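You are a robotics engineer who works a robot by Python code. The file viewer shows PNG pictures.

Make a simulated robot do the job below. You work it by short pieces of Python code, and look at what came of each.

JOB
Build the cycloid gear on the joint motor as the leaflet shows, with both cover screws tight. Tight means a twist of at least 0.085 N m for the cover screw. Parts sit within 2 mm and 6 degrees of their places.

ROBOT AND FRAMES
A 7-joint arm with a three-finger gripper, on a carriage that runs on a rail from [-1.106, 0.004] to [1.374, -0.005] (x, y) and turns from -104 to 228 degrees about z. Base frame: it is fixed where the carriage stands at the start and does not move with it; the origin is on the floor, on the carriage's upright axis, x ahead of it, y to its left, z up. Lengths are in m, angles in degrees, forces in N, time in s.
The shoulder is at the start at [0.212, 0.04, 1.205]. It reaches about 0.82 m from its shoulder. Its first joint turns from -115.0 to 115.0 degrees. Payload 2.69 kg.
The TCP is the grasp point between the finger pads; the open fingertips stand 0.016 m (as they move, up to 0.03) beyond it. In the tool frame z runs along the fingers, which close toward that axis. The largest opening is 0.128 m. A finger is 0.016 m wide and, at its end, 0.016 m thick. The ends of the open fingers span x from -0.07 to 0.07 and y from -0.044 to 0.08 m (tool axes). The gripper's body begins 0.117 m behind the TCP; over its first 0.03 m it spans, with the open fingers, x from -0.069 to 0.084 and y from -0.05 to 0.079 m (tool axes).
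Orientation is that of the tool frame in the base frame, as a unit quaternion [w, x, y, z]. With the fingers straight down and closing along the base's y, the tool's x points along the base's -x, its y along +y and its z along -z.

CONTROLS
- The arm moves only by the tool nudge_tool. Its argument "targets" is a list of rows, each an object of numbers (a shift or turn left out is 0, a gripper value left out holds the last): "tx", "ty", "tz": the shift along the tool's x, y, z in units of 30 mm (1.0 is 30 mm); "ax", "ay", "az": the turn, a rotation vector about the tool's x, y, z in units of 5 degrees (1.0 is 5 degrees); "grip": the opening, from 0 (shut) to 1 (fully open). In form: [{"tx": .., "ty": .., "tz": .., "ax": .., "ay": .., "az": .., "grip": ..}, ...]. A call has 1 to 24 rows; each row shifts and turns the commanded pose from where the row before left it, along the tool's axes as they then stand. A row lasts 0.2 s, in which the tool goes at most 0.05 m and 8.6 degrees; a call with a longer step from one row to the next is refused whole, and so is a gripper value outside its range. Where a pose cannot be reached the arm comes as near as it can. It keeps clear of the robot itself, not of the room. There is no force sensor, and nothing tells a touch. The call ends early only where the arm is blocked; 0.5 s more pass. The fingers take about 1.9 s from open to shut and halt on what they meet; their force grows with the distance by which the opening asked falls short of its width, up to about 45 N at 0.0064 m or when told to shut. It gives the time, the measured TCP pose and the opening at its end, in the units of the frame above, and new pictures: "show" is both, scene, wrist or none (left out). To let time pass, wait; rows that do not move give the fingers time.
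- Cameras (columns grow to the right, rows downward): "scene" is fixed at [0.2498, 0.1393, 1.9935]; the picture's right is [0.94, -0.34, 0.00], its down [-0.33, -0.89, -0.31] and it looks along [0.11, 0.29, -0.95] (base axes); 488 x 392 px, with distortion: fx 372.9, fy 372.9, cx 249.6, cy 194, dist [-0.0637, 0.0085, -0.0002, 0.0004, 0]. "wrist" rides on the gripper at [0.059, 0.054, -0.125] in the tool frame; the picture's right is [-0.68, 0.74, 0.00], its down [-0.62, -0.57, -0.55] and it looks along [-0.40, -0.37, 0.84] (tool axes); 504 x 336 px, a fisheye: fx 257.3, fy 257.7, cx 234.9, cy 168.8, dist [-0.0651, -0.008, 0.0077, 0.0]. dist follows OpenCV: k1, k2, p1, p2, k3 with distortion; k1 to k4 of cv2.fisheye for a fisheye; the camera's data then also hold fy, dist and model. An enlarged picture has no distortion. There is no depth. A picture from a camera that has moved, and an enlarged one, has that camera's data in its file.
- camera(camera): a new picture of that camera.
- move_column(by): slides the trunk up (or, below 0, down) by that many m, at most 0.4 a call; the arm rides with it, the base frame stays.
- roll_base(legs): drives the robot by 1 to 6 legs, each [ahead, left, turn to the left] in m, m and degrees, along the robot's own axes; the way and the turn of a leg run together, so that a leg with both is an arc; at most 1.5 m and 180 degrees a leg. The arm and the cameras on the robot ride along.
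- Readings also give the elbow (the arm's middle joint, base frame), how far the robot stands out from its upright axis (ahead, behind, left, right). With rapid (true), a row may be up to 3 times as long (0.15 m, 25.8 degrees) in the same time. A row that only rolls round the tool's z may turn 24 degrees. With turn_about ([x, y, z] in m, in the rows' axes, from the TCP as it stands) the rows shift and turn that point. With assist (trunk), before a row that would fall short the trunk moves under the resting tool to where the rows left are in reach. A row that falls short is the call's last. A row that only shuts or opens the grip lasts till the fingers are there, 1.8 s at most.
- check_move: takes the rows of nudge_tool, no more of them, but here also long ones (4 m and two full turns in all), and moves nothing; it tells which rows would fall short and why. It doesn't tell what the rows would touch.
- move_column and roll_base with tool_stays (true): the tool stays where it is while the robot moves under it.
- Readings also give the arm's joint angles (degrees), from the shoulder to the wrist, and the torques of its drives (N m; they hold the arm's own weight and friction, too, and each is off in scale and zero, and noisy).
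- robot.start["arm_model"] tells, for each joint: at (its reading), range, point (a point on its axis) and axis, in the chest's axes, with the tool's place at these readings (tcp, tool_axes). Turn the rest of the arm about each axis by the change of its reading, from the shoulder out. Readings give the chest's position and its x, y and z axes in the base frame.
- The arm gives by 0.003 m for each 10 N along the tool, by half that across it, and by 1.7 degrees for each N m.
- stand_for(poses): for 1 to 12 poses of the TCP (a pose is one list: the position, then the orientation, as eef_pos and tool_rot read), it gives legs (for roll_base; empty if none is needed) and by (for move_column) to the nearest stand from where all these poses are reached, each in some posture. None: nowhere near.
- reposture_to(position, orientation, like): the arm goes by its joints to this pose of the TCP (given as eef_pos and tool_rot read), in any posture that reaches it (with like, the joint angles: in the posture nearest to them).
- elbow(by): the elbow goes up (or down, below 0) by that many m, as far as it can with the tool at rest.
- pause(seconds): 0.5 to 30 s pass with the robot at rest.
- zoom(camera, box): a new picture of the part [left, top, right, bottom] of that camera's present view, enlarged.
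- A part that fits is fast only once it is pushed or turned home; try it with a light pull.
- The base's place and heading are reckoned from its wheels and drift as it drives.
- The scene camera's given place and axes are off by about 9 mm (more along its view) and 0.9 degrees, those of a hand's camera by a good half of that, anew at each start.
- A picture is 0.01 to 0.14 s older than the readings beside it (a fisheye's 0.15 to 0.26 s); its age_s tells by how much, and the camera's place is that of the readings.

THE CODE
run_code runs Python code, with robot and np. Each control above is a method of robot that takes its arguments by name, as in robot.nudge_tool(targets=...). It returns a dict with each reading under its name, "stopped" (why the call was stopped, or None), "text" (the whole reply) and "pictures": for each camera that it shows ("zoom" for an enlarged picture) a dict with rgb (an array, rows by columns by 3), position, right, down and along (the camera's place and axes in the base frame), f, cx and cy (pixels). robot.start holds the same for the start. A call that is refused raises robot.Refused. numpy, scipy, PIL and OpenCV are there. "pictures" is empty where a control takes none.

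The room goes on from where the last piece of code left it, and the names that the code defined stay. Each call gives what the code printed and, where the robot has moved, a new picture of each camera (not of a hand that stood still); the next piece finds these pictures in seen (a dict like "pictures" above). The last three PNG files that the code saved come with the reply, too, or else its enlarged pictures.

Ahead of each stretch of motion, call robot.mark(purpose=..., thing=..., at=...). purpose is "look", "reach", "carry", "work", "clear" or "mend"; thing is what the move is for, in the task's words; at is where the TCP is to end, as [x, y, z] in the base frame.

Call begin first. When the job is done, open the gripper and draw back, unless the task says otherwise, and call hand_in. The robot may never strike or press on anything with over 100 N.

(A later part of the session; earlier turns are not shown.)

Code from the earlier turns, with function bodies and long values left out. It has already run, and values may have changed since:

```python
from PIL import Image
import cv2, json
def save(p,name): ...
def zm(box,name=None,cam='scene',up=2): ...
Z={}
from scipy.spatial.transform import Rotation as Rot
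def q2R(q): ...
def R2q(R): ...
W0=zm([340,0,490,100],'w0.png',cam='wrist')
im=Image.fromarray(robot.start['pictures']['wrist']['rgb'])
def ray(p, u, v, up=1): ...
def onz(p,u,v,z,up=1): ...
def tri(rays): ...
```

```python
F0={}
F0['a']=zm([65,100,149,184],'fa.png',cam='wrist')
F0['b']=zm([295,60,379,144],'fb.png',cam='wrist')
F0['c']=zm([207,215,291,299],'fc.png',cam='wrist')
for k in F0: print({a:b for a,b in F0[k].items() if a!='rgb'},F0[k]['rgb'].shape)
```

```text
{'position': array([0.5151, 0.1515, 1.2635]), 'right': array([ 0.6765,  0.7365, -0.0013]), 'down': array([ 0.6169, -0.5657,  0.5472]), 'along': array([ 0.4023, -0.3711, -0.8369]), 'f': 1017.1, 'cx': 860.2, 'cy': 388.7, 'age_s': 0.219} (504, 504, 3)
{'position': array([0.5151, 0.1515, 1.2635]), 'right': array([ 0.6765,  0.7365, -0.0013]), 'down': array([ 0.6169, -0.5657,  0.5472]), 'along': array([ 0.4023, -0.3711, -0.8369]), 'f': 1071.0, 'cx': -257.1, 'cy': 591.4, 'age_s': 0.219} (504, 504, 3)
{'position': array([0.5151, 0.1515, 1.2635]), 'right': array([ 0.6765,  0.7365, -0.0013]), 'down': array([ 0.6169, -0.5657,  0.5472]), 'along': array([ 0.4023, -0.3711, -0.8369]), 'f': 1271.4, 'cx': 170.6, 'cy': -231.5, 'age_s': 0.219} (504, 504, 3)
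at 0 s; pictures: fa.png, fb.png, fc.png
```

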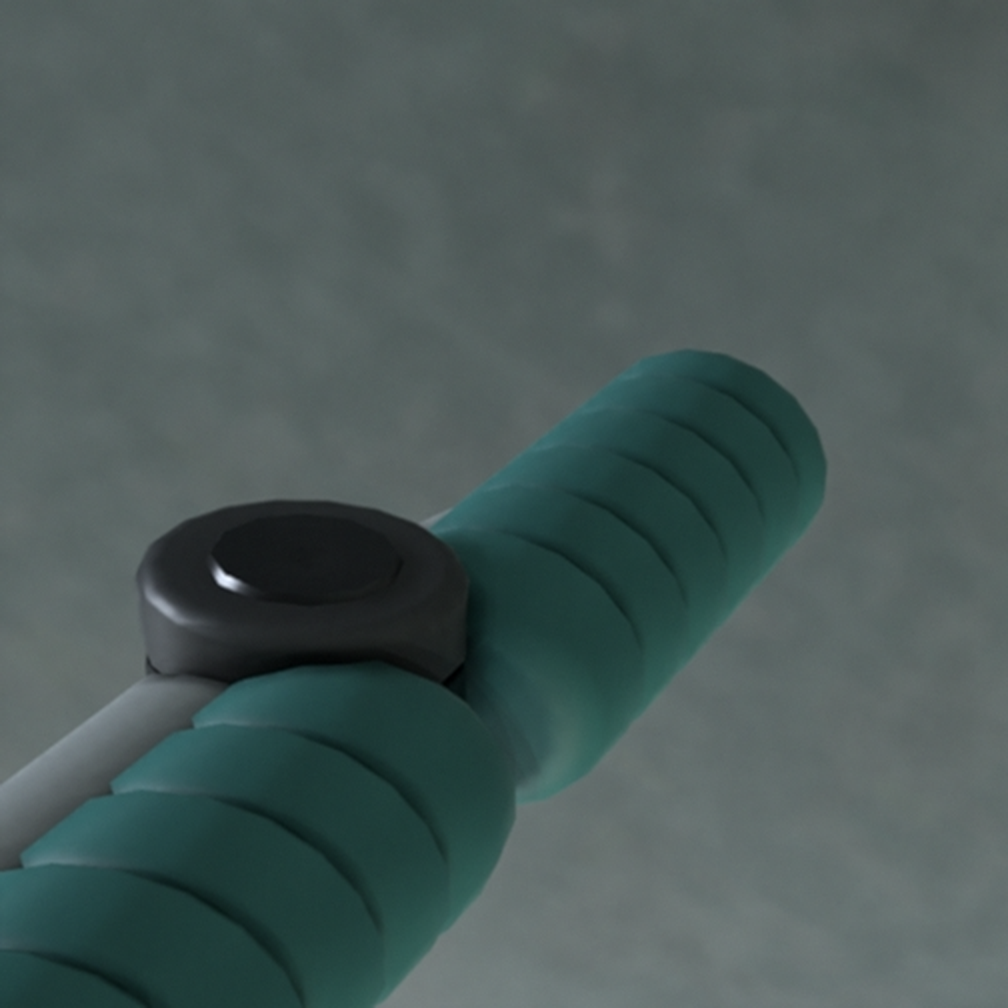

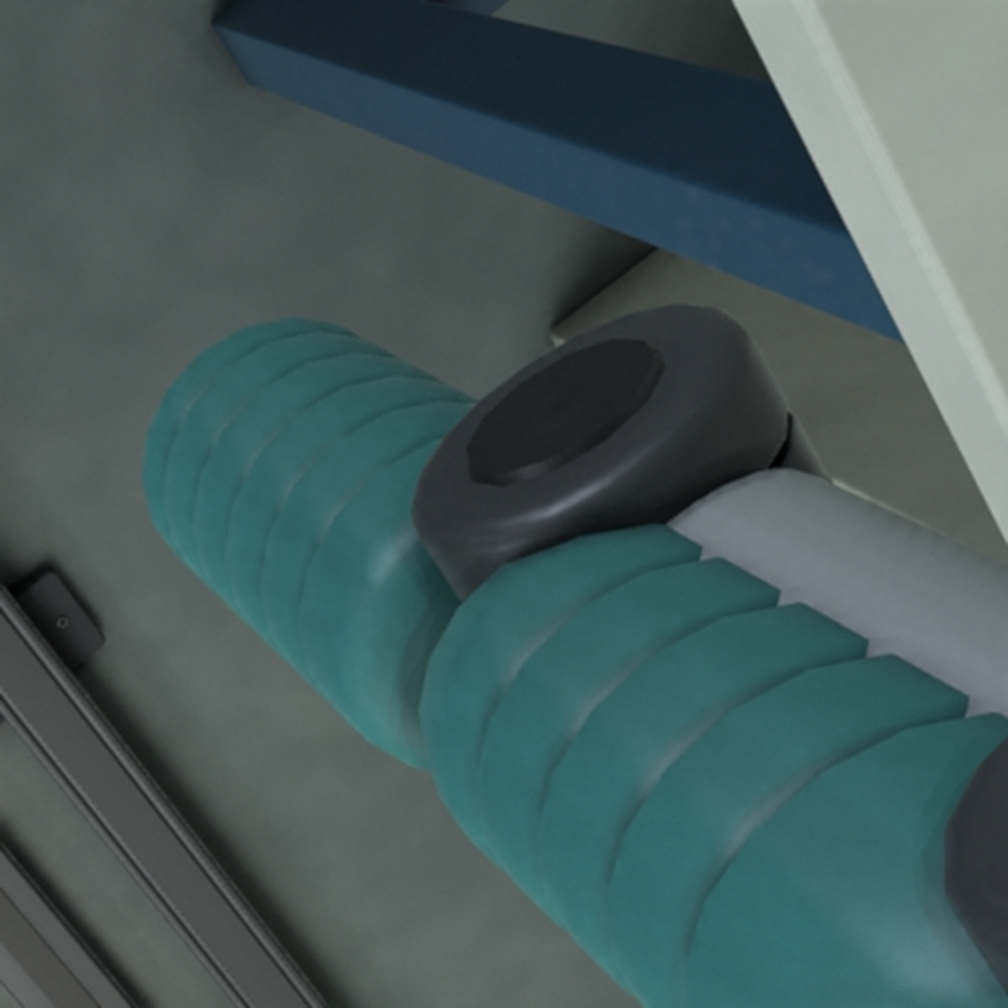

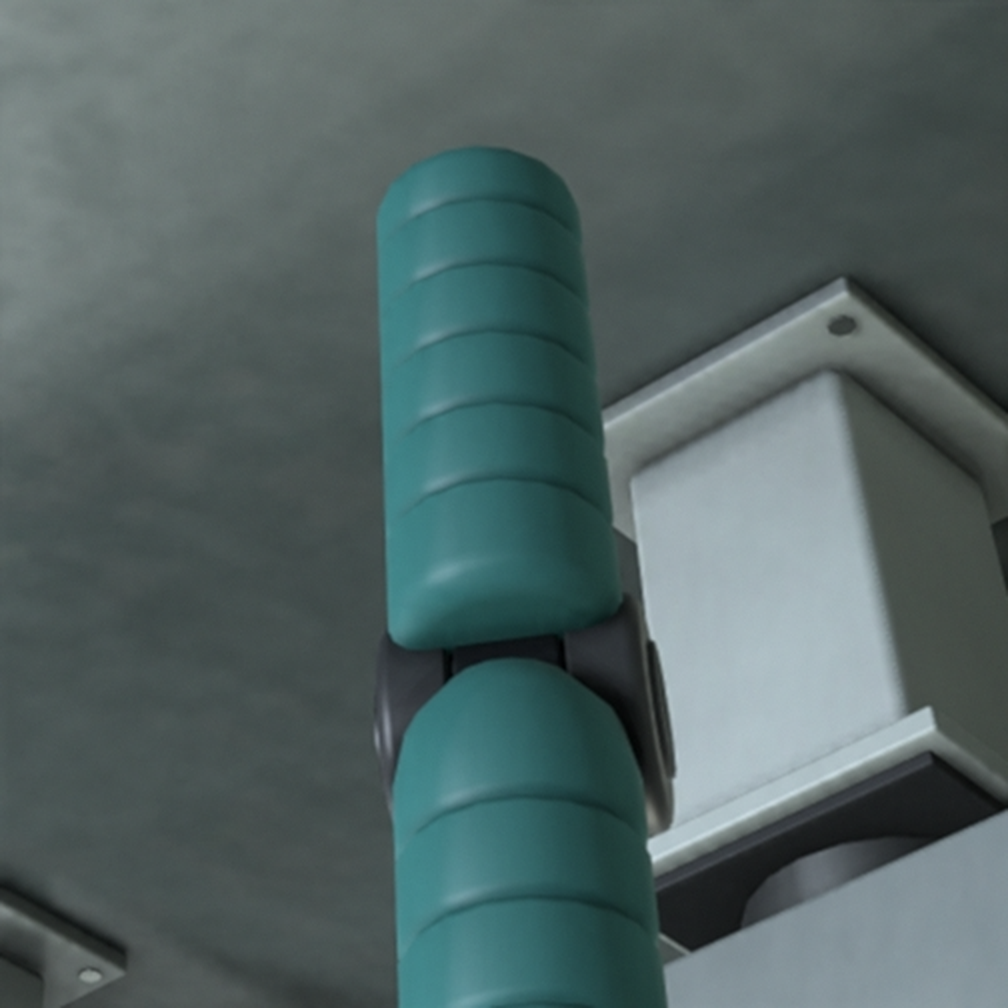

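```python
T=0.75
def dia(k,a,b,z): return np.linalg.norm(onz(Z[k],*a,z,2)-onz(Z[k],*b,z,2))
L=dict(brass=('cam',(664,303),0.01,(602,303),(726,303)),bush=('cam',(268,526),0.018,(218,526),(319,526)),
 black=('ring',(129,488),0.01,(69,488),(189,488)),red=('scr',(136,350),0.003,(53,350),(219,350)),
 ring=('ring',(615,461),0.028,(367,461),(863,461)),green=('green',(423,266),0.02,(382,266),(464,266)),
 s1=('scr',(385,279),0.018,(365,279),(406,279)),s2=('scr',(886,237),0.018,(865,237),(907,237)),
 white=('discs',(229,450),0.01,(37,472),(423,428)),blue=('discs',(779,297),0.01,(595,280),(966,318)),
 cover=('cover',(412,428),0.02,(173,428),(650,428)),flange=('motor',(475,380),0.05,(198,380),(753,380)),
 pinsT=('motor',(471,340),0.078,(525,235),(418,442)),pinD=('motor',(525,235),0.078,(505,235),(546,235)),
 shaft=('motor',(468,294),0.09,(453,294),(484,294)),key=('key',(465,228),0.12,(405,105),(525,355)))
for n,(k,c,h,a,b) in L.items(): print(n,onz(Z[k],*c,T+h,2),'dia %.1f'%(1000*dia(k,a,b,T+h)))
S=robot.start['pictures']['scene']
for n,uv in dict(tFL=(83,301),tFR=(412,186),tBR=(336,43),lf1=(80,181),lf2=(200,158)).items(): print(n,onz(S,*uv,T))
for uv in [(96,294),(671,106),(880,650)]: print(onz(Z['motor'],*uv,T+0.005,2))
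zm([355,205,435,269],'gr.png')
zm([0,270,244,392],'col.png')
```

```text
brass [0.5359 0.4369 0.76  ] dia 30.8
bush [0.4218 0.4155 0.768 ] dia 24.6
black [0.4768 0.6176 0.76  ] dia 31.0
red [0.716  0.6189 0.753 ] dia 44.5
ring [0.5924 0.5751 0.778 ] dia 126.4
green [0.5318 0.7355 0.77  ] dia 18.5
s1 [0.7809 0.6095 0.768 ] dia 10.9
s2 [0.9115 0.575  0.768 ] dia 11.2
white [0.0902 0.5823 0.76  ] dia 96.0
blue [0.2312 0.5734 0.76  ] dia 94.3
cover [-0.1112  0.4527  0.77  ] dia 115.4
flange [0.3538 0.5683 0.8   ] dia 135.9
pinsT [0.3538 0.5682 0.828 ] dia 58.6
pinD [0.375  0.5892 0.828 ] dia 9.9
shaft [0.356  0.5751 0.84  ] dia 7.4
key [0.7361 0.7213 0.87  ] dia 76.7
tFL [-0.2488  0.3585  0.75  ]
tFR [0.9425 0.3455 0.75  ]
tBR [0.9428 1.0051 0.75  ]
lf1 [-0.168   0.7718  0.75  ]
lf2 [0.2659 0.7069 0.75  ]
[0.2745 0.6398 0.755 ]
[0.4303 0.6382 0.755 ]
[0.4289 0.482  0.755 ]
at 0 s; pictures: gr.png, col.png
```

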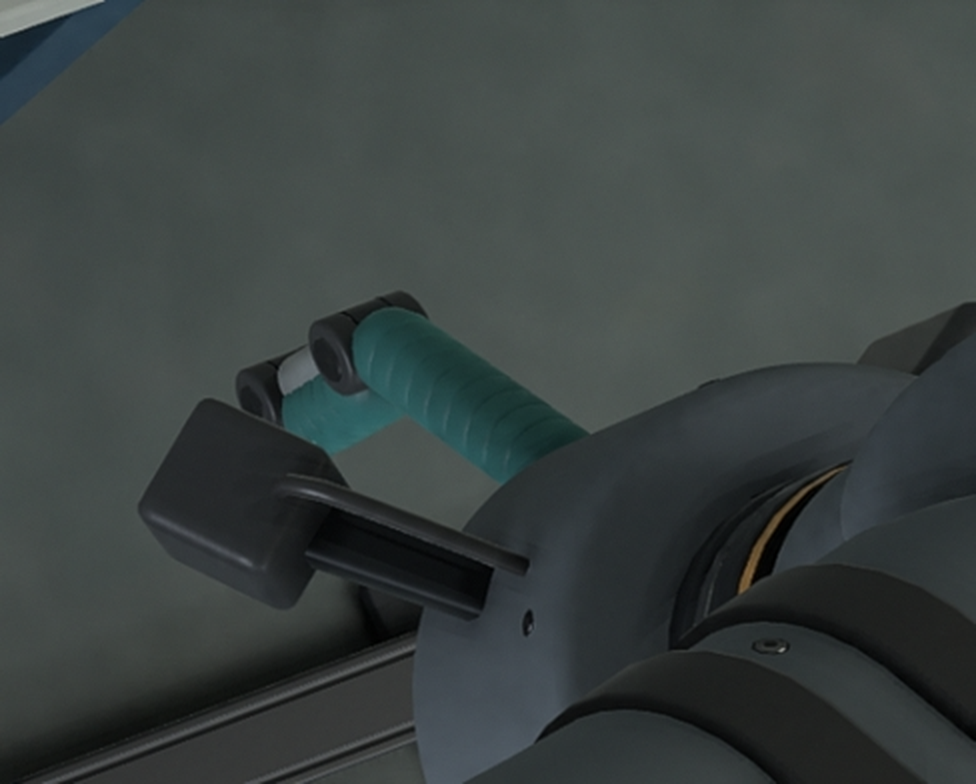

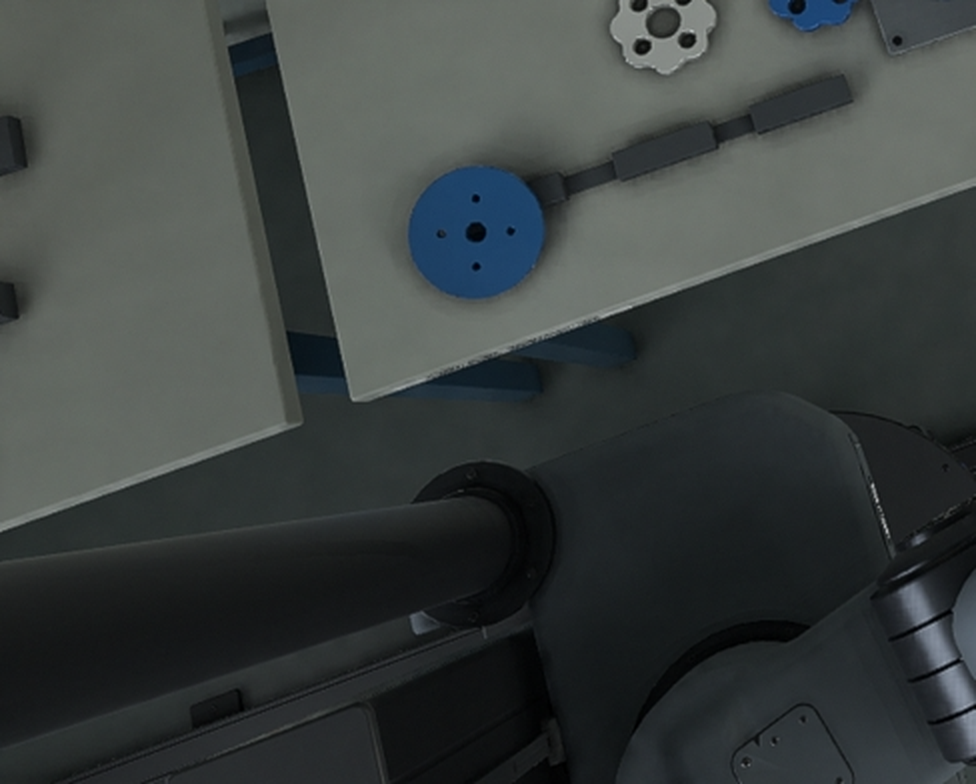

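```python
import time
def Ryaw(psi): return Rot.from_euler('z',psi,degrees=True).as_matrix()@np.diag([-1.,1,-1])
def pose(p,psi): return [float(x) for x in p]+[float(x) for x in R2q(Ryaw(psi))]
PP=dict(motor=(0.352,0.56,0.88),brass=(0.53,0.43,0.80),blue=(0.231,0.565,0.8),red=(0.705,0.61,0.8),black=(0.472,0.607,0.8),white=(0.093,0.572,0.8),ring=(0.585,0.565,0.8),cover=(-0.10,0.446,0.8),s1=(0.77,0.6,0.8),s2=(0.9,0.565,0.8),bush=(0.418,0.41,0.8),green=(0.526,0.722,0.8))
for names in [['motor'],['motor','brass'],['motor','brass','blue','black','white','ring'],['motor','brass','blue','black','white','ring','red'],['motor','brass','blue','black','white','ring','red','cover'],['motor','s1','s2'],['motor','green','bush']]:
    r=robot.stand_for(poses=[pose(PP[n],0) for n in names]); print(names,r['text'])
```

```text
['motor'] legs: [[0.0785, -0.0003, 0.0], [0.0, 0.0, 30.0]]
by: 0.0
['motor', 'brass'] legs: [[0.0785, -0.0003, 0.0], [0.0, 0.0, 30.0]]
by: 0.0
['motor', 'brass', 'blue', 'black', 'white', 'ring'] legs: [[0.2285, -0.0008, 0.0], [0.0, 0.0, 60.0]]
by: -0.1
['motor', 'brass', 'blue', 'black', 'white', 'ring', 'red'] legs: [[0.3785, -0.0014, 0.0], [0.0, 0.0, 60.0]]
by: -0.1
['motor', 'brass', 'blue', 'black', 'white', 'ring', 'red', 'cover'] legs: None
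by: None
['motor', 's1', 's2'] legs: [[0.5285, -0.0019, 0.0], [0.0, 0.0, 60.0]]
by: -0.1
['motor', 'green', 'bush'] legs: [[0.5285, -0.0019, 0.0], [0.0, 0.0, 90.0]]
by: -0.1
at 0 s; pictures: scene, wrist
```

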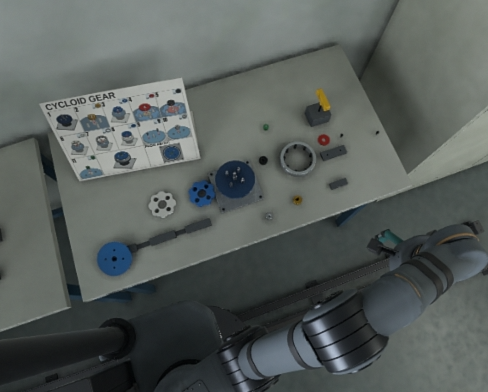

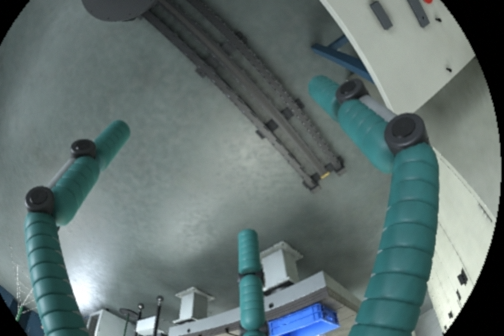

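```python
LOG=[]
def st(r,show=True):
    global cur
    cur=r; LOG.append({k:v for k,v in r.items() if k not in('pictures','text')})
    R=q2R(r['tool_rot']); 
    M=R@np.diag([-1.,1,-1]); e=Rot.from_matrix(M).as_euler('ZYX',degrees=True)
    if show: print('t=%.1f'%r['time_s'],'p',np.array(r['eef_pos']),'ypr',np.round(e,2),'gap',r['finger_gap'],'stopped',r['stopped'],'\n   q',r['joint angles'],'tau',r['joint torques'],'base',r['robot x, y, heading'],'chestz',r['chest position'][2])
    return r
robot.mark(purpose='reach',thing='brass cam',at=[0.53,0.43,0.82])
th=np.radians(70); s=np.sin(th/2)/(th/2)
r=st(robot.roll_base(legs=[[0.37*np.cos(th/2)/s,-0.37*np.sin(th/2)/s,70]]))
print(r['text'])
print({k:v for k,v in r['pictures']['scene'].items() if k!='rgb'})
```

```text
t=3.4 p [0.4892 0.5668 1.1408] ypr [68.4  0.   0. ] gap 0.1278 stopped None 
   q [-14.8, 6.0, 21.6, 91.5, -22.5, 79.2, -13.7] tau [0.29, 0.01, -12.52, -5.39, 0.04, -0.16, 0.01] base [0.3667, -0.0014, 68.2] chestz 1.2247
time_s: 3.4
eef_pos: [0.4892, 0.5668, 1.1408]
tool_rot: [0.0, -0.562, 0.827, 0.0]
finger_gap: 0.1278
joint angles: [-14.8, 6.0, 21.6, 91.5, -22.5, 79.2, -13.7]
joint torques: [0.29, 0.01, -12.52, -5.39, 0.04, -0.16, 0.01]
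elbow: [0.4368, 0.3445, 1.4799]
trunk travel left (down, up): [-0.842, 0.148]
robot x, y, heading: [0.3667, -0.0014, 68.2]
stands out: [0.654, 0.728, 1.61, 1.178]
chest position: [0.3664, -0.0005, 1.2247]
chest axes: [[0.3689, 0.9295, 0.0002], [-0.9295, 0.3689, -0.0004], [-0.0005, 0.0, 1.0]]
cut short: leg 1
{'position': array([0.2498, 0.1393, 1.9935]), 'right': array([ 0.9392, -0.3434,  0.    ]), 'down': array([-0.3267, -0.8938, -0.3072]), 'along': array([ 0.1055,  0.2886, -0.9516]), 'f': 372.9, 'cx': 249.6, 'cy': 194.0, 'fy': 372.9, 'dist': array([-0.0637,  0.0085, -0.0002,  0.0004,  0.    ]), 'model': 'radial', 'age_s': 0.06}
at 3 s; pictures: scene, wrist
```

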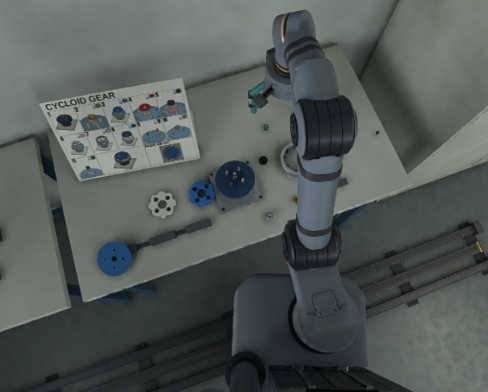

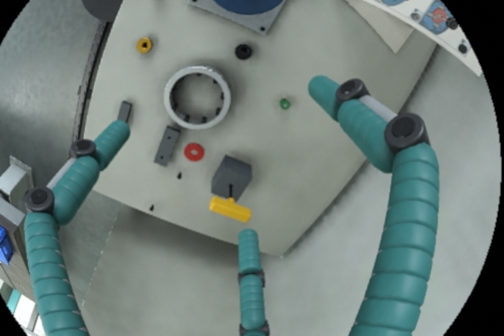

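```python
from scipy.ndimage import map_coordinates, gaussian_filter, gaussian_filter1d
from scipy.optimize import least_squares
CAL={'wrist':np.zeros(6),'scene':np.zeros(6)}   # dt (cam frame), dr (cam frame)
def Rc0(p):
    R=np.stack([p['right'],p['down'],p['along']],1); U,_,Vt=np.linalg.svd(R); return U@Vt
def campose(p,cal=None):
    if cal is None and 'pose' in p: return p['pose']
    d=CAL[p['cam']] if cal is None else cal
    R=Rc0(p); return np.array(p['position'])+R@d[:3], R@Rot.from_rotvec(d[3:]).as_matrix()
def proj(p,X,ps=None):
    o,R=campose(p) if ps is None else ps
    Y=(np.atleast_2d(X)-o)@R
    x=Y[:,0]/Y[:,2]; y=Y[:,1]/Y[:,2]
    if p.get('model')=='fisheye':
        r=np.hypot(Y[:,0],Y[:,1])+1e-12; t=np.arctan2(r,Y[:,2]); k=p['dist']
        td=t*(1+k[0]*t**2+k[1]*t**4+k[2]*t**6+k[3]*t**8)
        return np.stack([p['f']*td*Y[:,0]/r+p['cx'],p['fy']*td*Y[:,1]/r+p['cy']],1)
    if p.get('model')=='radial':
        k=p['dist']; r2=x*x+y*y; s=1+k[0]*r2+k[1]*r2*r2; x=x*s;y=y*s
    return np.stack([p['f']*x+p['cx'],p['f']*y+p['cy']],1)
def dirs(p,uv):
    uv=np.atleast_2d(uv); return np.stack([(uv[:,0]-p['cx'])/p['f'],(uv[:,1]-p['cy'])/p['f'],np.ones(len(uv))],1)
def backz(p,uv,z,ps=None):
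    o,R=campose(p) if ps is None else ps
    d=dirs(p,uv)@R.T; return o+d*((z-o[2])/d[:,2])[:,None]
for k in Z: Z[k]['cam']='scene'
W0['cam']='wrist'
for k in F0: F0[k]['cam']='wrist'
def full(cam='wrist'):
    p=robot.camera(camera=cam)['pictures'][cam]; p['cam']=cam; return p
def look(base,X,rad,minbox=None):
    cam=base['cam']; H,Wd=base['rgb'].shape[:2]
    o,R=campose(base); X=np.array(X,float); d=X-o; d/=np.linalg.norm(d)
    a=np.cross(d,R[:,0]); a/=np.linalg.norm(a); b=np.cross(d,a)
    uv=proj(base,np.array([X+rad*(np.cos(t)*a+np.sin(t)*b) for t in np.linspace(0,6.28,16)]))
    c=(uv.max(0)+uv.min(0))/2; h=(uv.max(0)-uv.min(0)).max()/2
    h=max(h,(minbox or (56 if cam=='wrist' else 56))/2)
    box=[max(0,c[0]-h),max(0,c[1]-h),min(Wd,c[0]+h),min(H,c[1]+h)]
    p=robot.zoom(camera=cam,box=[int(round(x)) for x in box])['pictures']['zoom']; p['cam']=cam
    if 'pose' in base: p['pose']=base['pose']
    return p
def rect(p,c,z,half,n=400,gain=1.0):
    s=np.linspace(-half,half,n); X,Y=np.meshgrid(c[0]+s,c[1]-s)
    uv=proj(p,np.stack([X.ravel(),Y.ravel(),np.full(n*n,z)],1)).astype(np.float32)
    im=cv2.remap(p['rgb'],uv[:,0].reshape(n,n),uv[:,1].reshape(n,n),cv2.INTER_CUBIC)
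    return im
def sheet(ims,name,cols=3,size=None,gamma=1.0):
    if size: ims=[cv2.resize(i,(size,int(size*i.shape[0]/i.shape[1])),interpolation=cv2.INTER_AREA if i.shape[1]>size else cv2.INTER_CUBIC) for i in ims]
    h=max(i.shape[0] for i in ims); w=max(i.shape[1] for i in ims); cols=min(cols,len(ims)); rows=-(-len(ims)//cols)
    S=np.zeros((rows*h,cols*w,3),np.uint8)
    for k,i in enumerate(ims): S[k//cols*h:k//cols*h+i.shape[0],k%cols*w:k%cols*w+i.shape[1]]=i
    if gamma!=1: S=(255*(S/255.)**gamma).astype(np.uint8)
    Image.fromarray(S).save(name)
b=full()
Rt=q2R(cur['tool_rot']); print('cam in tool',Rt.T@(b['position']-np.array(cur['eef_pos'])),'\n',Rt.T@Rc0(b))
p0=robot.start['pictures']['wrist']; Rt=q2R(robot.start['tool_rot']); print(Rt.T@(p0['position']-np.array(robot.start['eef_pos'])),'\n',Rt.T@Rc0(p0))
V1={'base':b,'read':cur}
N=dict(brass=((0.536,0.437,0.76),.03),black=((0.477,0.618,0.76),.03),red=((0.716,0.619,0.753),.035),ring=((0.592,0.575,0.77),.08),green=((0.532,0.7355,0.77),.03),s1=((0.781,0.61,0.76),.03),s2=((0.9115,0.575,0.76),.03),key=((0.736,0.72,0.82),.08))
for k,(X,rad) in N.items(): V1[k]=look(b,X,rad)
sheet([V1[k]['rgb'] for k in N],'a.png',cols=4,size=336,gamma=0.8)
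```

```text
cam in tool [ 0.0586  0.0551 -0.1237] 
 [[-0.6768 -0.6159 -0.4033]
 [ 0.7362 -0.566  -0.371 ]
 [ 0.0002 -0.548   0.8365]]
[ 0.0586  0.0561 -0.1227] 
 [[-0.6765 -0.618  -0.4006]
 [ 0.7365 -0.5657 -0.371 ]
 [ 0.0027 -0.546   0.8378]]
at 3 s; pictures: a.png
```

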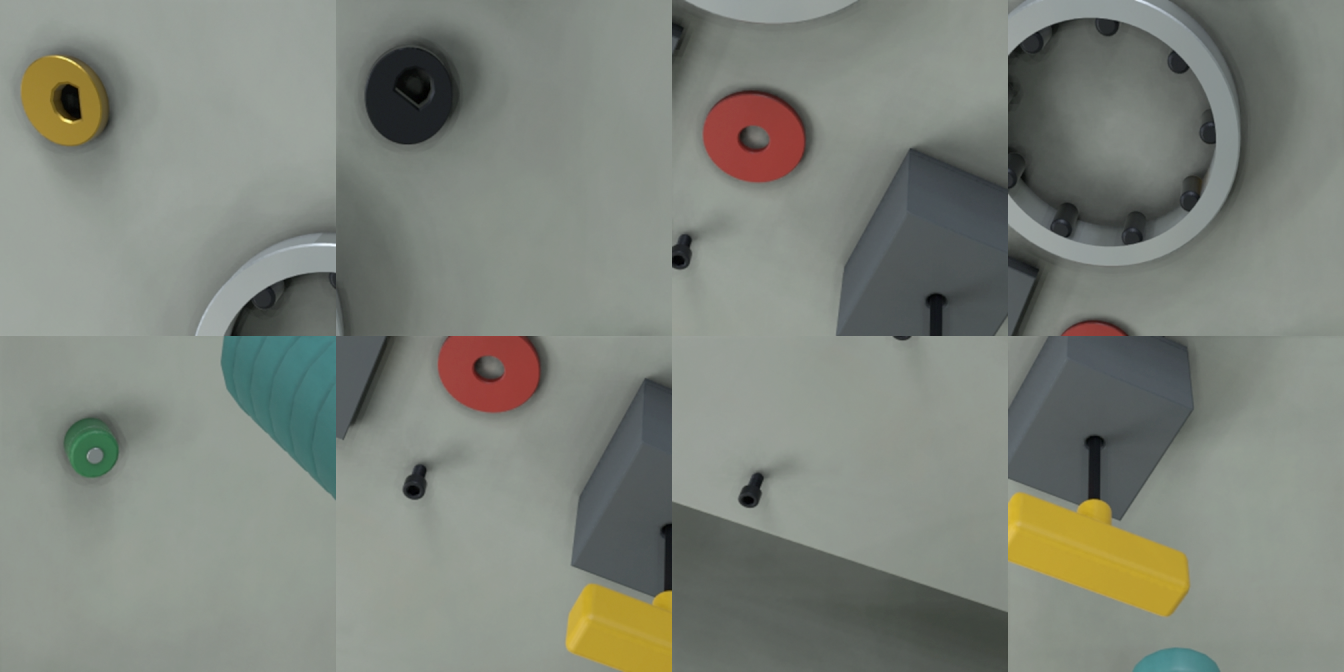

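```python
VIEWS={}  # name -> dict(base=cam dict of full view, cam)
VIEWS['S']=dict(base=dict(S,cam='scene'),cam='scene')
VIEWS['W0']=dict(base=dict(robot.start['pictures']['wrist'],cam='wrist'),cam='wrist',read=robot.start)
VIEWS['V1']=dict(base=b,cam='wrist',read=cur)
PTS=[] # (view, pic, name, uv, sigma px)
def addpt(v,p,n,uv,up=1.0,off=(0,0),sig=1.0):
    uv=(np.array(uv,float)-off+0.5)/up-0.5; PTS.append((v,p,n,uv,sig))
for n,(k,a,bb) in dict(red=('scr',(136,350),(609,470)),h1=('scr',(183,555),(491,544)),h2=('scr',(365,494),(506,633)),
   s1=('scr',(385,279),(630,596)),s2=('scr',(886,237),(584,829)),
   brass=('cam',(664,303),(178,434)),bush=('cam',(268,526),(44,185)),plate=('cam',(196,287),(170,55))).items():
    addpt('S',Z[k],n,a,2); addpt('W0',W0,n,bb,2)
addpt('S',Z['ring'],'black',(129,488),2); addpt('S',Z['green'],'green',(423,264),2); addpt('S',Z['key'],'kb1',(231,345),2);addpt('S',Z['key'],'kb2',(319,537),2);addpt('S',Z['key'],'kb3',(574,461),2)
addpt('W0',W0,'kb2',(920,203),2); addpt('W0',W0,'kb3',(902,396),2)
u=336/504
addpt('V1',V1['brass'],'brass',(63,100),u,sig=1.5); addpt('V1',V1['black'],'black',(409,96),u,(336,0),sig=1.5);addpt('V1',V1['red'],'red',(754,138),u,(672,0),sig=1.5)
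addpt('V1',V1['green'],'green',(95,456),u,(0,336),sig=1.5);addpt('V1',V1['s1'],'s1',(414,490),u,(336,336),sig=1.5);addpt('V1',V1['s2'],'s2',(749,498),u,(672,336),sig=1.5)
addpt('V1',V1['red'],'kb2',(905,215),u,(672,0),sig=2);addpt('V1',V1['key'],'kb1',(1193,408),u,(1008,336),sig=200)
def vpose(v,cal,dv):
    p=VIEWS[v]['base']; R=Rc0(p); o=np.array(p['position'])
    Rn=Rot.from_rotvec(dv[3:]).as_matrix()
    return o+dv[:3]+R@cal[:3], Rn@R@Rot.from_rotvec(cal[3:]).as_matrix()
def BA0():
    names=sorted({q[2] for q in PTS}); vs=[v for v in VIEWS if v!='S']
    X0=[]
    for n in names:
        q=[q for q in PTS if q[2]==n][0]; X0.append(backz(q[1],q[3],0.77)[0])
    def un(x):
        return x[:6],x[6:12],{v:x[12+6*i:18+6*i] for i,v in enumerate(vs)},dict(zip(names,x[12+6*len(vs):].reshape(-1,3)))
    def f(x):
        cw,cs,dv,X=un(x); ps={v:vpose(v,cw,dv[v]) for v in vs}; ps['S']=vpose('S',cs,np.zeros(6))
        r=[(proj(q[1],X[q[2]],ps[q[0]])[0]-q[3])/q[4] for q in PTS]
        r+=[cw[:3]/0.003,cw[3:]/0.006,cs[:3]/0.007,cs[3:]/0.01]
        for v in vs: r+=[dv[v][:3]/(0.002 if v=='W0' else 0.0006),dv[v][3:]/(0.004 if v=='W0' else 0.002)]
        r.append([(X['s1'][2]-X['s2'][2])/0.0005,(X['brass'][2]-X['black'][2])/0.0005,(X['h1'][2]-X['h2'][2])/0.0005])
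        return np.concatenate(r)
    s=least_squares(f,np.concatenate([np.zeros(12+6*len(vs)),np.ravel(X0)]),loss='soft_l1',x_scale=0.001)
    cw,cs,dv,X=un(s.x); print('cost',s.cost,'cw',cw,'cs',cs); 
    for n in names: print(n,X[n])
    print(np.round(s.fun[:2*len(PTS)],1))
    return cw,cs,dv,X
cw,cs,dv,X=BA0()
```

```text
cost 6.425366370588147 cw [ 0.0006  0.0003 -0.0002  0.0056  0.0014 -0.0005] cs [-0.0017  0.013  -0.0002 -0.0101  0.0008  0.0037]
black [0.4561 0.5695 0.8154]
brass [0.5118 0.3987 0.8153]
bush [0.4035 0.3784 0.8257]
green [0.5088 0.6811 0.8253]
h1 [0.6685 0.5117 0.816 ]
h2 [0.7178 0.5111 0.816 ]
kb1 [0.6624 0.691  0.8519]
kb2 [0.6616 0.6314 0.8555]
kb3 [0.7277 0.6286 0.8575]
plate [0.4102 0.4413 0.8126]
red [0.6823 0.5697 0.8096]
s1 [0.7446 0.5612 0.8226]
s2 [0.8679 0.5278 0.8224]
[-0.4 -0.2  0.1  0.5  0.1  0.   0.  -0.1 -0.1 -0.  -0.   0.2  0.2 -0.6 -0.3  0.3 -0.3 -0.2  0.3 -0.  -0.6  0.1  0.4  0.   0.1 -0.3 -0.5 -0.  -0.1
  0.1  0.3  0.1 -0.2  0.7  0.1 -0.  -0.   0.   2.3  0.5  0.2 -0.1  0.1 -0.2 -0.2 -0.4 -0.3  0.3  0.1  0.3 -0.2 -0.   0.  -0.   0.1 -0.5 -0.4  0.1
  0.9 -0.3  0.   0. ]
at 3 s; pictures: none, as the robot has not moved
```

```python
CAL['wrist']=cw.copy(); CAL['scene']=cs.copy()
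GMAX=0.128
CMD=dict(p=np.array([0.4892,0.5665,1.1405]),psi=68.3,g=0.128)
def plan(wps,vmax=0.04,wmax=8.0,nmin=2,start=None,ease=True):
    """wps: list of (pos,psi,gap) ; polyline with rounded corners, eased"""
    s=start or CMD
    P=[np.r_[s['p'],s['psi'],s['g']]]
    for p,psi,g in wps:
        l=P[-1]; P.append(np.r_[l[:3] if p is None else p, l[3] if psi is None else psi, l[4] if g is None else g])
    P=np.array(P,float)
    seg=np.array([max(np.linalg.norm(b[:3]-a[:3])/vmax,abs(b[3]-a[3])/wmax,abs(b[4]-a[4])/0.013,1e-6) for a,b in zip(P[:-1],P[1:])])
    cum=np.r_[0,np.cumsum(seg)]; Ltot=cum[-1]
    n=max(nmin,int(np.ceil(Ltot+(1.0 if ease and Ltot>1 else 0)-1e-6)))
    w=np.ones(n)
    if ease and n>=3: w[0]=w[-1]=0.5
    t=np.cumsum(w)/w.sum()*Ltot
    return np.stack([np.interp(t,cum,P[:,i]) for i in range(5)],1)
def torows(path,start=None):
    s=start or CMD; p=np.array(s['p']); psi=s['psi']; g=s['g']; rows=[]
    for q in path:
        d=Ryaw(psi).T@(q[:3]-p)/0.03
        row=dict(tx=float(d[0]),ty=float(d[1]),tz=float(d[2]),az=float(-(q[3]-psi)/5))
        if abs(q[4]-g)>1e-7: row['grip']=float(np.clip(q[4]/GMAX,0,1))
        rows.append(row); p=q[:3]; psi=q[3]; g=q[4]
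    return rows
def go(wps,check=False,show=True,**kw):
    path=plan(wps,**kw); rows=torows(path)
    if check:
        r=robot.check_move(targets=rows[:24]); print(len(rows),r['text']); return r
    for i in range(0,len(rows),24):
        r=robot.nudge_tool(targets=rows[i:i+24]); q=path[min(i+24,len(rows))-1]
        CMD.update(p=q[:3].copy(),psi=float(q[3]),g=float(q[4]))
        st(r,show)
        if show: print('   cmd',CMD['p'],round(CMD['psi'],2),'err mm',np.round(1000*(np.array(r['eef_pos'])-CMD['p']),1))
        if r['stopped'] or 'short' in r['text']: print(r['text']); raise RuntimeError('stopped')
    return r
go([((0.507,0.44,0.97),10,0.085),((0.512,0.399,0.83),-30,0.045)],check=True)
go([((0.507,0.44,0.97),10,0.085),((0.512,0.399,0.83),-30,0.045),((0.34,0.52,0.95),130,0.045)],check=True,wmax=20,vmax=0.1)
```

```text
14 every row is in reach
16 every row is in reach
at 3 s; pictures: scene, wrist
```

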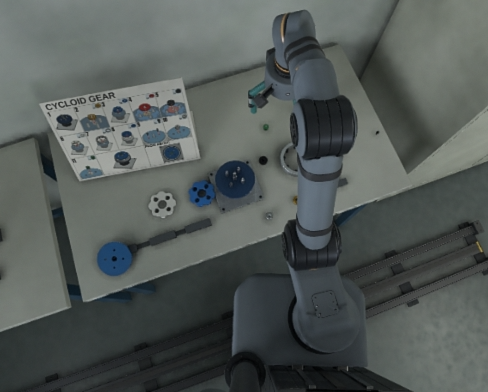

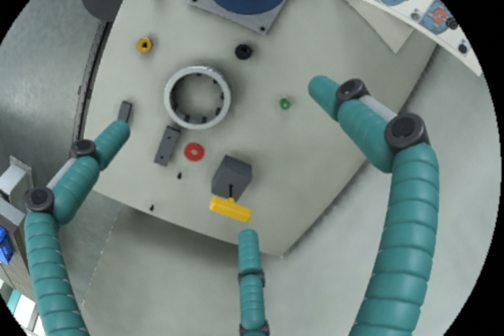

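```python
PARTS={k:X[k].copy() for k in ['brass','black','red','green','s1','s2','bush']}
PARTS['ring']=backz(Z['ring'],(615/2,461/2),0.832)[0]
PARTS['motor']=backz(Z['motor'],(475/2,380/2),0.85)[0]
PARTS['white']=backz(Z['discs'],(229/2,450/2),0.815)[0]
PARTS['blue']=backz(Z['discs'],(779/2,297/2),0.815)[0]
PARTS['cover']=backz(Z['cover'],(412/2,428/2),0.825)[0]
for k in PARTS: print(k,PARTS[k])
RAD=dict(brass=.024,black=.024,red=.03,green=.02,s1=.02,s2=.02,bush=.022,ring=.075,motor=.05,white=.056,blue=.056,cover=.066)
def visible(base,X,m=8):
    o,R=campose(base)
    if ((np.array(X)-o)@R)[2]<0.02: return False
    uv=proj(base,X)[0]; H,Wd=base['rgb'].shape[:2]
    return m<uv[0]<Wd-m and m<uv[1]<H-m
def snap(name,names,extra={}):
    b=full(); V=dict(base=b,cam='wrist',read=cur,cmd=dict(CMD),pics={})
    for k in names:
        if visible(b,PARTS[k]): V['pics'][k]=look(b,PARTS[k],RAD[k])
    for k,(Xk,rad) in extra.items():
        if visible(b,Xk): V['pics'][k]=look(b,Xk,rad)
    VIEWS[name]=V; return V
V=snap('V1',['brass','black','red','green','s1','s2','ring'])
VIEWS['S']['pics']=dict(motor=Z['motor'],black=Z['ring'],ring=Z['ring'],brass=Z['cam'],bush=Z['cam'],red=Z['scr'],s1=Z['scr'],s2=Z['scr'],green=Z['green'],white=Z['discs'],blue=Z['discs'],cover=Z['cover'])
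FING={}
def fingers(name):
    b=full(); Rt=Ryaw(CMD['psi']); p=np.array(cur['eef_pos']); g=cur['finger_gap']; out=[]
    for az in (90,210,330):
        u=np.array([np.cos(np.radians(az)),np.sin(np.radians(az)),0])
        out.append(look(b,p+Rt@(u*(g/2+0.01)+[0,0,0.002]),0.032))
    FING[name]=dict(pics=out,gap=g,read=cur,base=b); return out
fingers('open')
robot.mark(purpose='reach',thing='brass cam',at=[0.512,0.399,0.835])
go([((0.507,0.44,0.97),10,0.085)])
V=snap('A',['brass','black','red','green','s1','s2','ring','bush']); print(list(V['pics']))
fingers('A')
sheet(list(p['rgb'] for p in V['pics'].values())+[p['rgb'] for p in FING['A']['pics']],'a.png',cols=4,size=300,gamma=0.8)
```

```text
brass [0.5118 0.3987 0.8153]
black [0.4561 0.5695 0.8154]
red [0.6823 0.5697 0.8096]
green [0.5088 0.6811 0.8253]
s1 [0.7446 0.5612 0.8226]
s2 [0.8679 0.5278 0.8224]
bush [0.4035 0.3784 0.8257]
ring [0.566  0.5292 0.832 ]
motor [0.3401 0.5252 0.85  ]
white [0.0895 0.5383 0.815 ]
blue [0.2234 0.5292 0.815 ]
cover [-0.1026  0.4164  0.825 ]
t=5.7 p [0.5074 0.4421 0.9691] ypr [10.1  -0.11 -0.01] gap 0.0848 stopped None 
   q [-23.7, 30.3, 27.3, 136.6, -4.8, 18.6, 47.1] tau [0.11, 0.31, -10.57, -2.99, 0.0, 0.01, -0.04] base [0.367, -0.0014, 68.3] chestz 1.2254
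   cmd [0.507 0.44  0.97 ] 10.0 err mm [ 0.4  2.1 -0.9]
['brass', 'red', 'green', 's1', 's2', 'ring', 'bush']
at 6 s; pictures: scene, wrist, a.png
```

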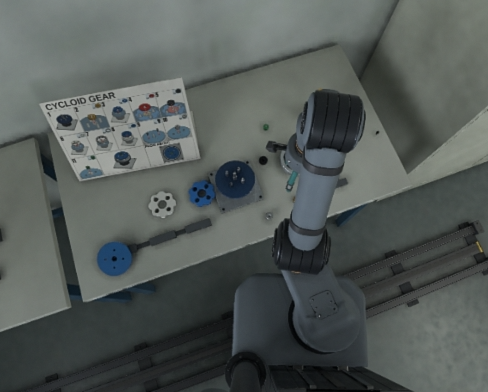

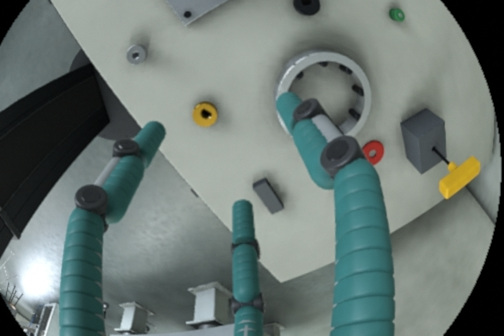

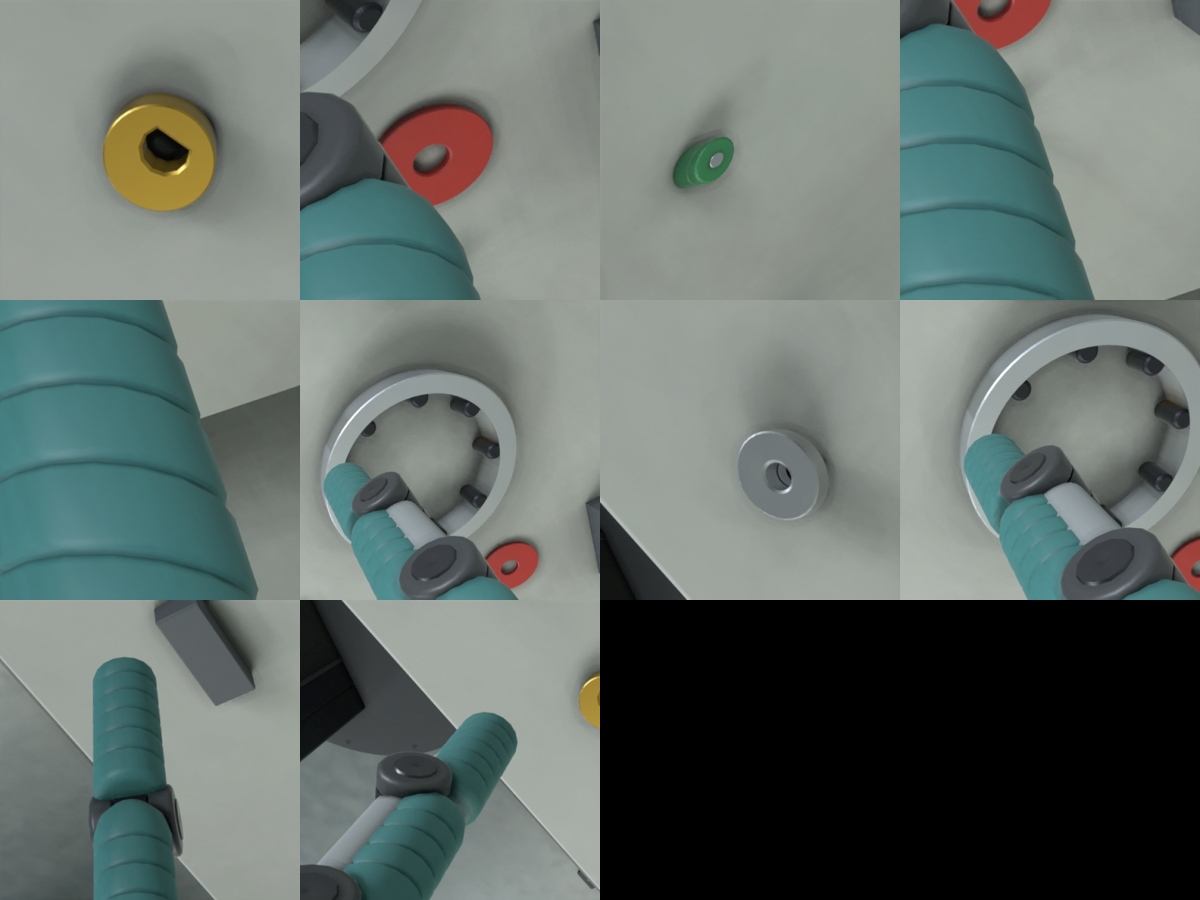

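```python
r=st(robot.move_column(by=-0.08)); CMD['p'][2]-=0.08
V=snap('A2',['brass','red','green','ring','bush']); print(list(V['pics']))
go([((0.512,0.399,0.865),-30,0.044)])
V=snap('B',['brass','red','green','ring','bush']); print(list(V['pics']))
fingers('B')
sheet(list(p['rgb'] for p in V['pics'].values())+[p['rgb'] for p in FING['B']['pics']],'a.png',cols=4,size=300,gamma=0.8)
```

```text
t=7.2 p [0.5075 0.4413 0.8902] ypr [10.1  -0.11 -0.01] gap 0.0848 stopped None 
   q [-23.4, 29.7, 27.1, 136.7, -5.0, 18.7, 47.5] tau [0.25, 0.25, -10.0, -3.07, 0.08, -0.16, -0.02] base [0.367, -0.0014, 68.3] chestz 1.1438
['brass', 'red', 'green', 'ring', 'bush']
t=8.9 p [0.5131 0.4023 0.865 ] ypr [-30.02   0.05  -0.25] gap 0.0445 stopped None 
   q [-33.3, 50.5, 31.4, 140.2, -2.2, 9.9, 78.4] tau [0.5, 0.34, -10.8, -1.37, -0.1, -0.09, -0.04] base [0.3669, -0.0014, 68.3] chestz 1.144
   cmd [0.512 0.399 0.865] -30.0 err mm [1.1 3.3 0. ]
['brass', 'red', 'bush']
at 9 s; pictures: scene, wrist, a.png
```

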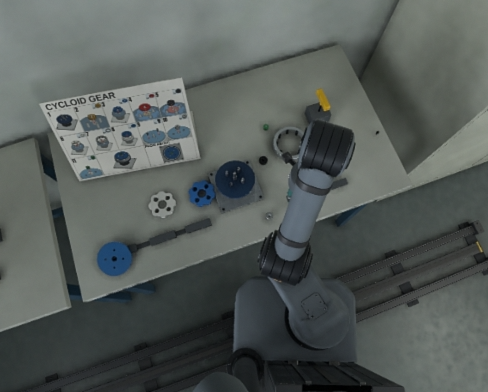

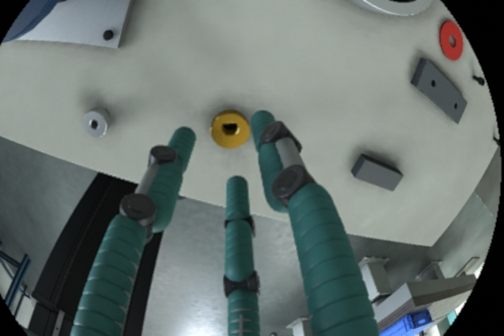

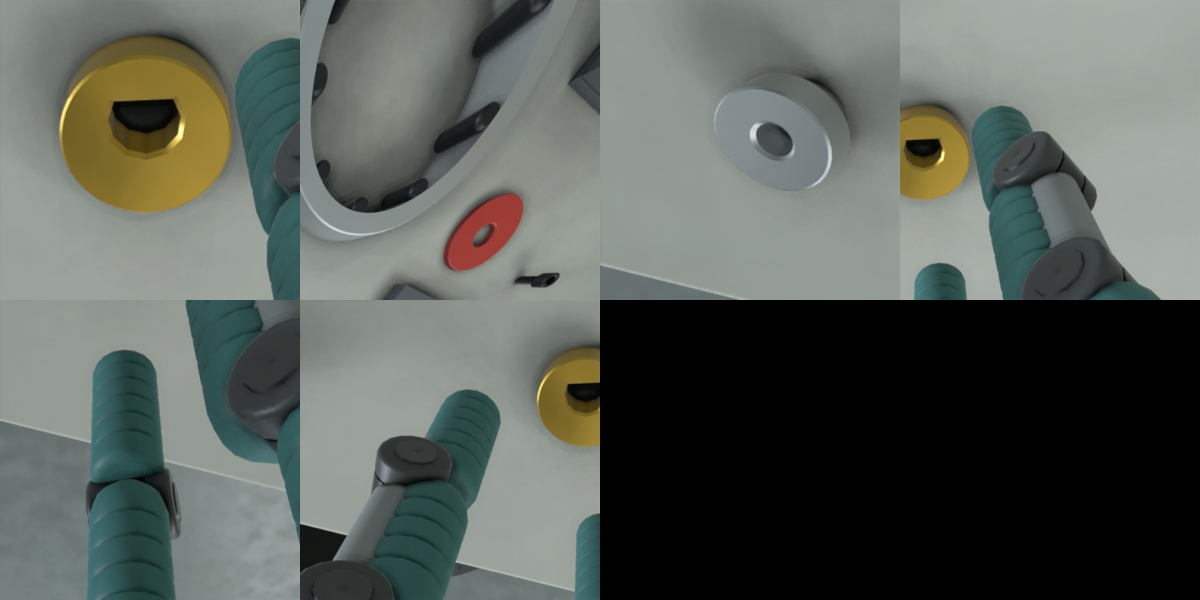

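```python
def prep(p):
    if 'fl' not in p:
        im=(p['rgb']/255.)**0.7
        p['fl']=np.stack([gaussian_filter(im[...,c],0.8) for c in range(3)],-1)
    return p['fl']
def fingermask(p):
    if 'fm' not in p:
        im=p['rgb'].astype(int); m=(im[...,1]-im[...,0]>18)&(im[...,2]-im[...,0]>12)&(abs(im[...,1]-im[...,2])<22)
        p['fm']=cv2.dilate(m.astype(np.uint8),np.ones((7,7),np.uint8))>0
    return p['fm']
def edges(p,P,Nn,band,ps=None,pol=0,ns=61,thr=0.004,chan=None):
    """P: 3D pts, Nn: 3D normals. returns uv, offset(m), strength, ok"""
    im=prep(p); s=np.linspace(-band,band,ns)
    Q=P[:,None,:]+s[None,:,None]*Nn[:,None,:]
    uv=proj(p,Q.reshape(-1,3),ps).reshape(len(P),ns,2)
    H,Wd=im.shape[:2]; ins=((uv[...,0]>1)&(uv[...,0]<Wd-2)&(uv[...,1]>1)&(uv[...,1]<H-2)).all(1)
    pr=np.stack([map_coordinates(im[...,c],[uv[...,1],uv[...,0]],order=1,mode='nearest') for c in range(3)],-1)
    if chan is not None: pr=(pr@np.array(chan,float))[...,None]
    step=np.linalg.norm(uv[:,-1]-uv[:,0],axis=1)/(ns-1)
    g=gaussian_filter1d(pr,max(0.6,0.7/np.median(step)),axis=1,order=1,mode='nearest')/step[:,None,None]
    G=np.linalg.norm(g,axis=2) if pol==0 else pol*g.mean(2)
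    k=np.clip(G.argmax(1),1,ns-2); i=np.arange(len(P)); a,b_,c=G[i,k-1],G[i,k],G[i,k+1]
    den=a-2*b_+c; dk=np.where(den<-1e-12,0.5*(a-c)/np.minimum(den,-1e-12),0); off=s[k]+np.clip(dk,-1,1)*(s[1]-s[0])
    uvE=proj(p,P+off[:,None]*Nn,ps)
    ok=ins&(b_>thr)&(k>1)&(k<ns-2)
    if p['cam']=='wrist' and not p.get('nomask'):
        fm=fingermask(p); ok&=~fm[np.clip(uvE[:,1].astype(int),0,H-1),np.clip(uvE[:,0].astype(int),0,Wd-1)]
    return uvE,off,b_,ok
def arcsel(p,c,arc,n,ps=None):
    o,_=campose(p) if ps is None else ps
    a0=np.arctan2(c[1]-o[1],c[0]-o[0])
    if arc=='all': return np.linspace(0,2*np.pi,n,endpoint=False)
    if arc=='far': return a0+np.radians(np.linspace(-85,85,n))
    if arc=='near': return a0+np.pi+np.radians(np.linspace(-80,80,n))
    return a0+np.radians(np.linspace(arc[0],arc[1],n))
def fitcirc(p,c,r,bands=(0.002,0.001,0.0006),arc='all',n=90,ps=None,pol=0,fixr=False,thr=0.004,chan=None):
    c=np.array(c,float)
    for band in bands:
        t=arcsel(p,c,arc,n,ps); U=np.stack([np.cos(t),np.sin(t),0*t],1)
        uv,off,sg,ok=edges(p,c+r*U,U,band,ps,pol,thr=thr,chan=chan)
        if ok.sum()<8: return None
        Q=(c+(r+off)[:,None]*U)[ok,:2]
        f=lambda x:np.r_[np.linalg.norm(Q-x[:2],axis=1)-(r if fixr else x[2]),(x[2]-r)*0.05]
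        s=least_squares(f,np.r_[c[:2],r],loss='cauchy',f_scale=max(band/6,0.0001),x_scale=0.001)
        c[:2]=s.x[:2]; r=r if fixr else s.x[2]
    res=s.fun[:-1]; inl=abs(res)<max(3*1.48*np.median(abs(res)),0.00008)
    return dict(c=c,r=r,uv=uv[ok][inl],rms=np.std(res[inl]),n=int(inl.sum()))
def draw(p,uvs=(),curves=(),up=1):
    im=cv2.resize(p['rgb'],None,fx=up,fy=up,interpolation=cv2.INTER_CUBIC) if up!=1 else p['rgb'].copy()
    for uv in uvs:
        for u,v in uv: cv2.circle(im,(int(((u+.5)*up-.5)*16),int(((v+.5)*up-.5)*16)),16,(255,0,255),-1,cv2.LINE_AA,4)
    for uv in curves:
        cv2.polylines(im,[np.round(((uv+.5)*up-.5)*16).astype(np.int32)],False,(0,255,255),1,cv2.LINE_AA,4)
    return im
def circ(c,r,n=72):
    t=np.linspace(0,2*np.pi,n); return np.array(c)+r*np.stack([np.cos(t),np.sin(t),0*t],1)
ims=[]
for v in ['V1','A','A2','B']:
    for k,r0 in dict(brass=.0147,bush=.0117,red=.021).items():
        if k in VIEWS[v]['pics']:
            p=VIEWS[v]['pics'][k]; ims.append(draw(p,curves=[proj(p,circ(PARTS[k],r0))]))
sheet(ims,'a.png',cols=4,size=300)
```

```text
at 9 s; pictures: a.png
```

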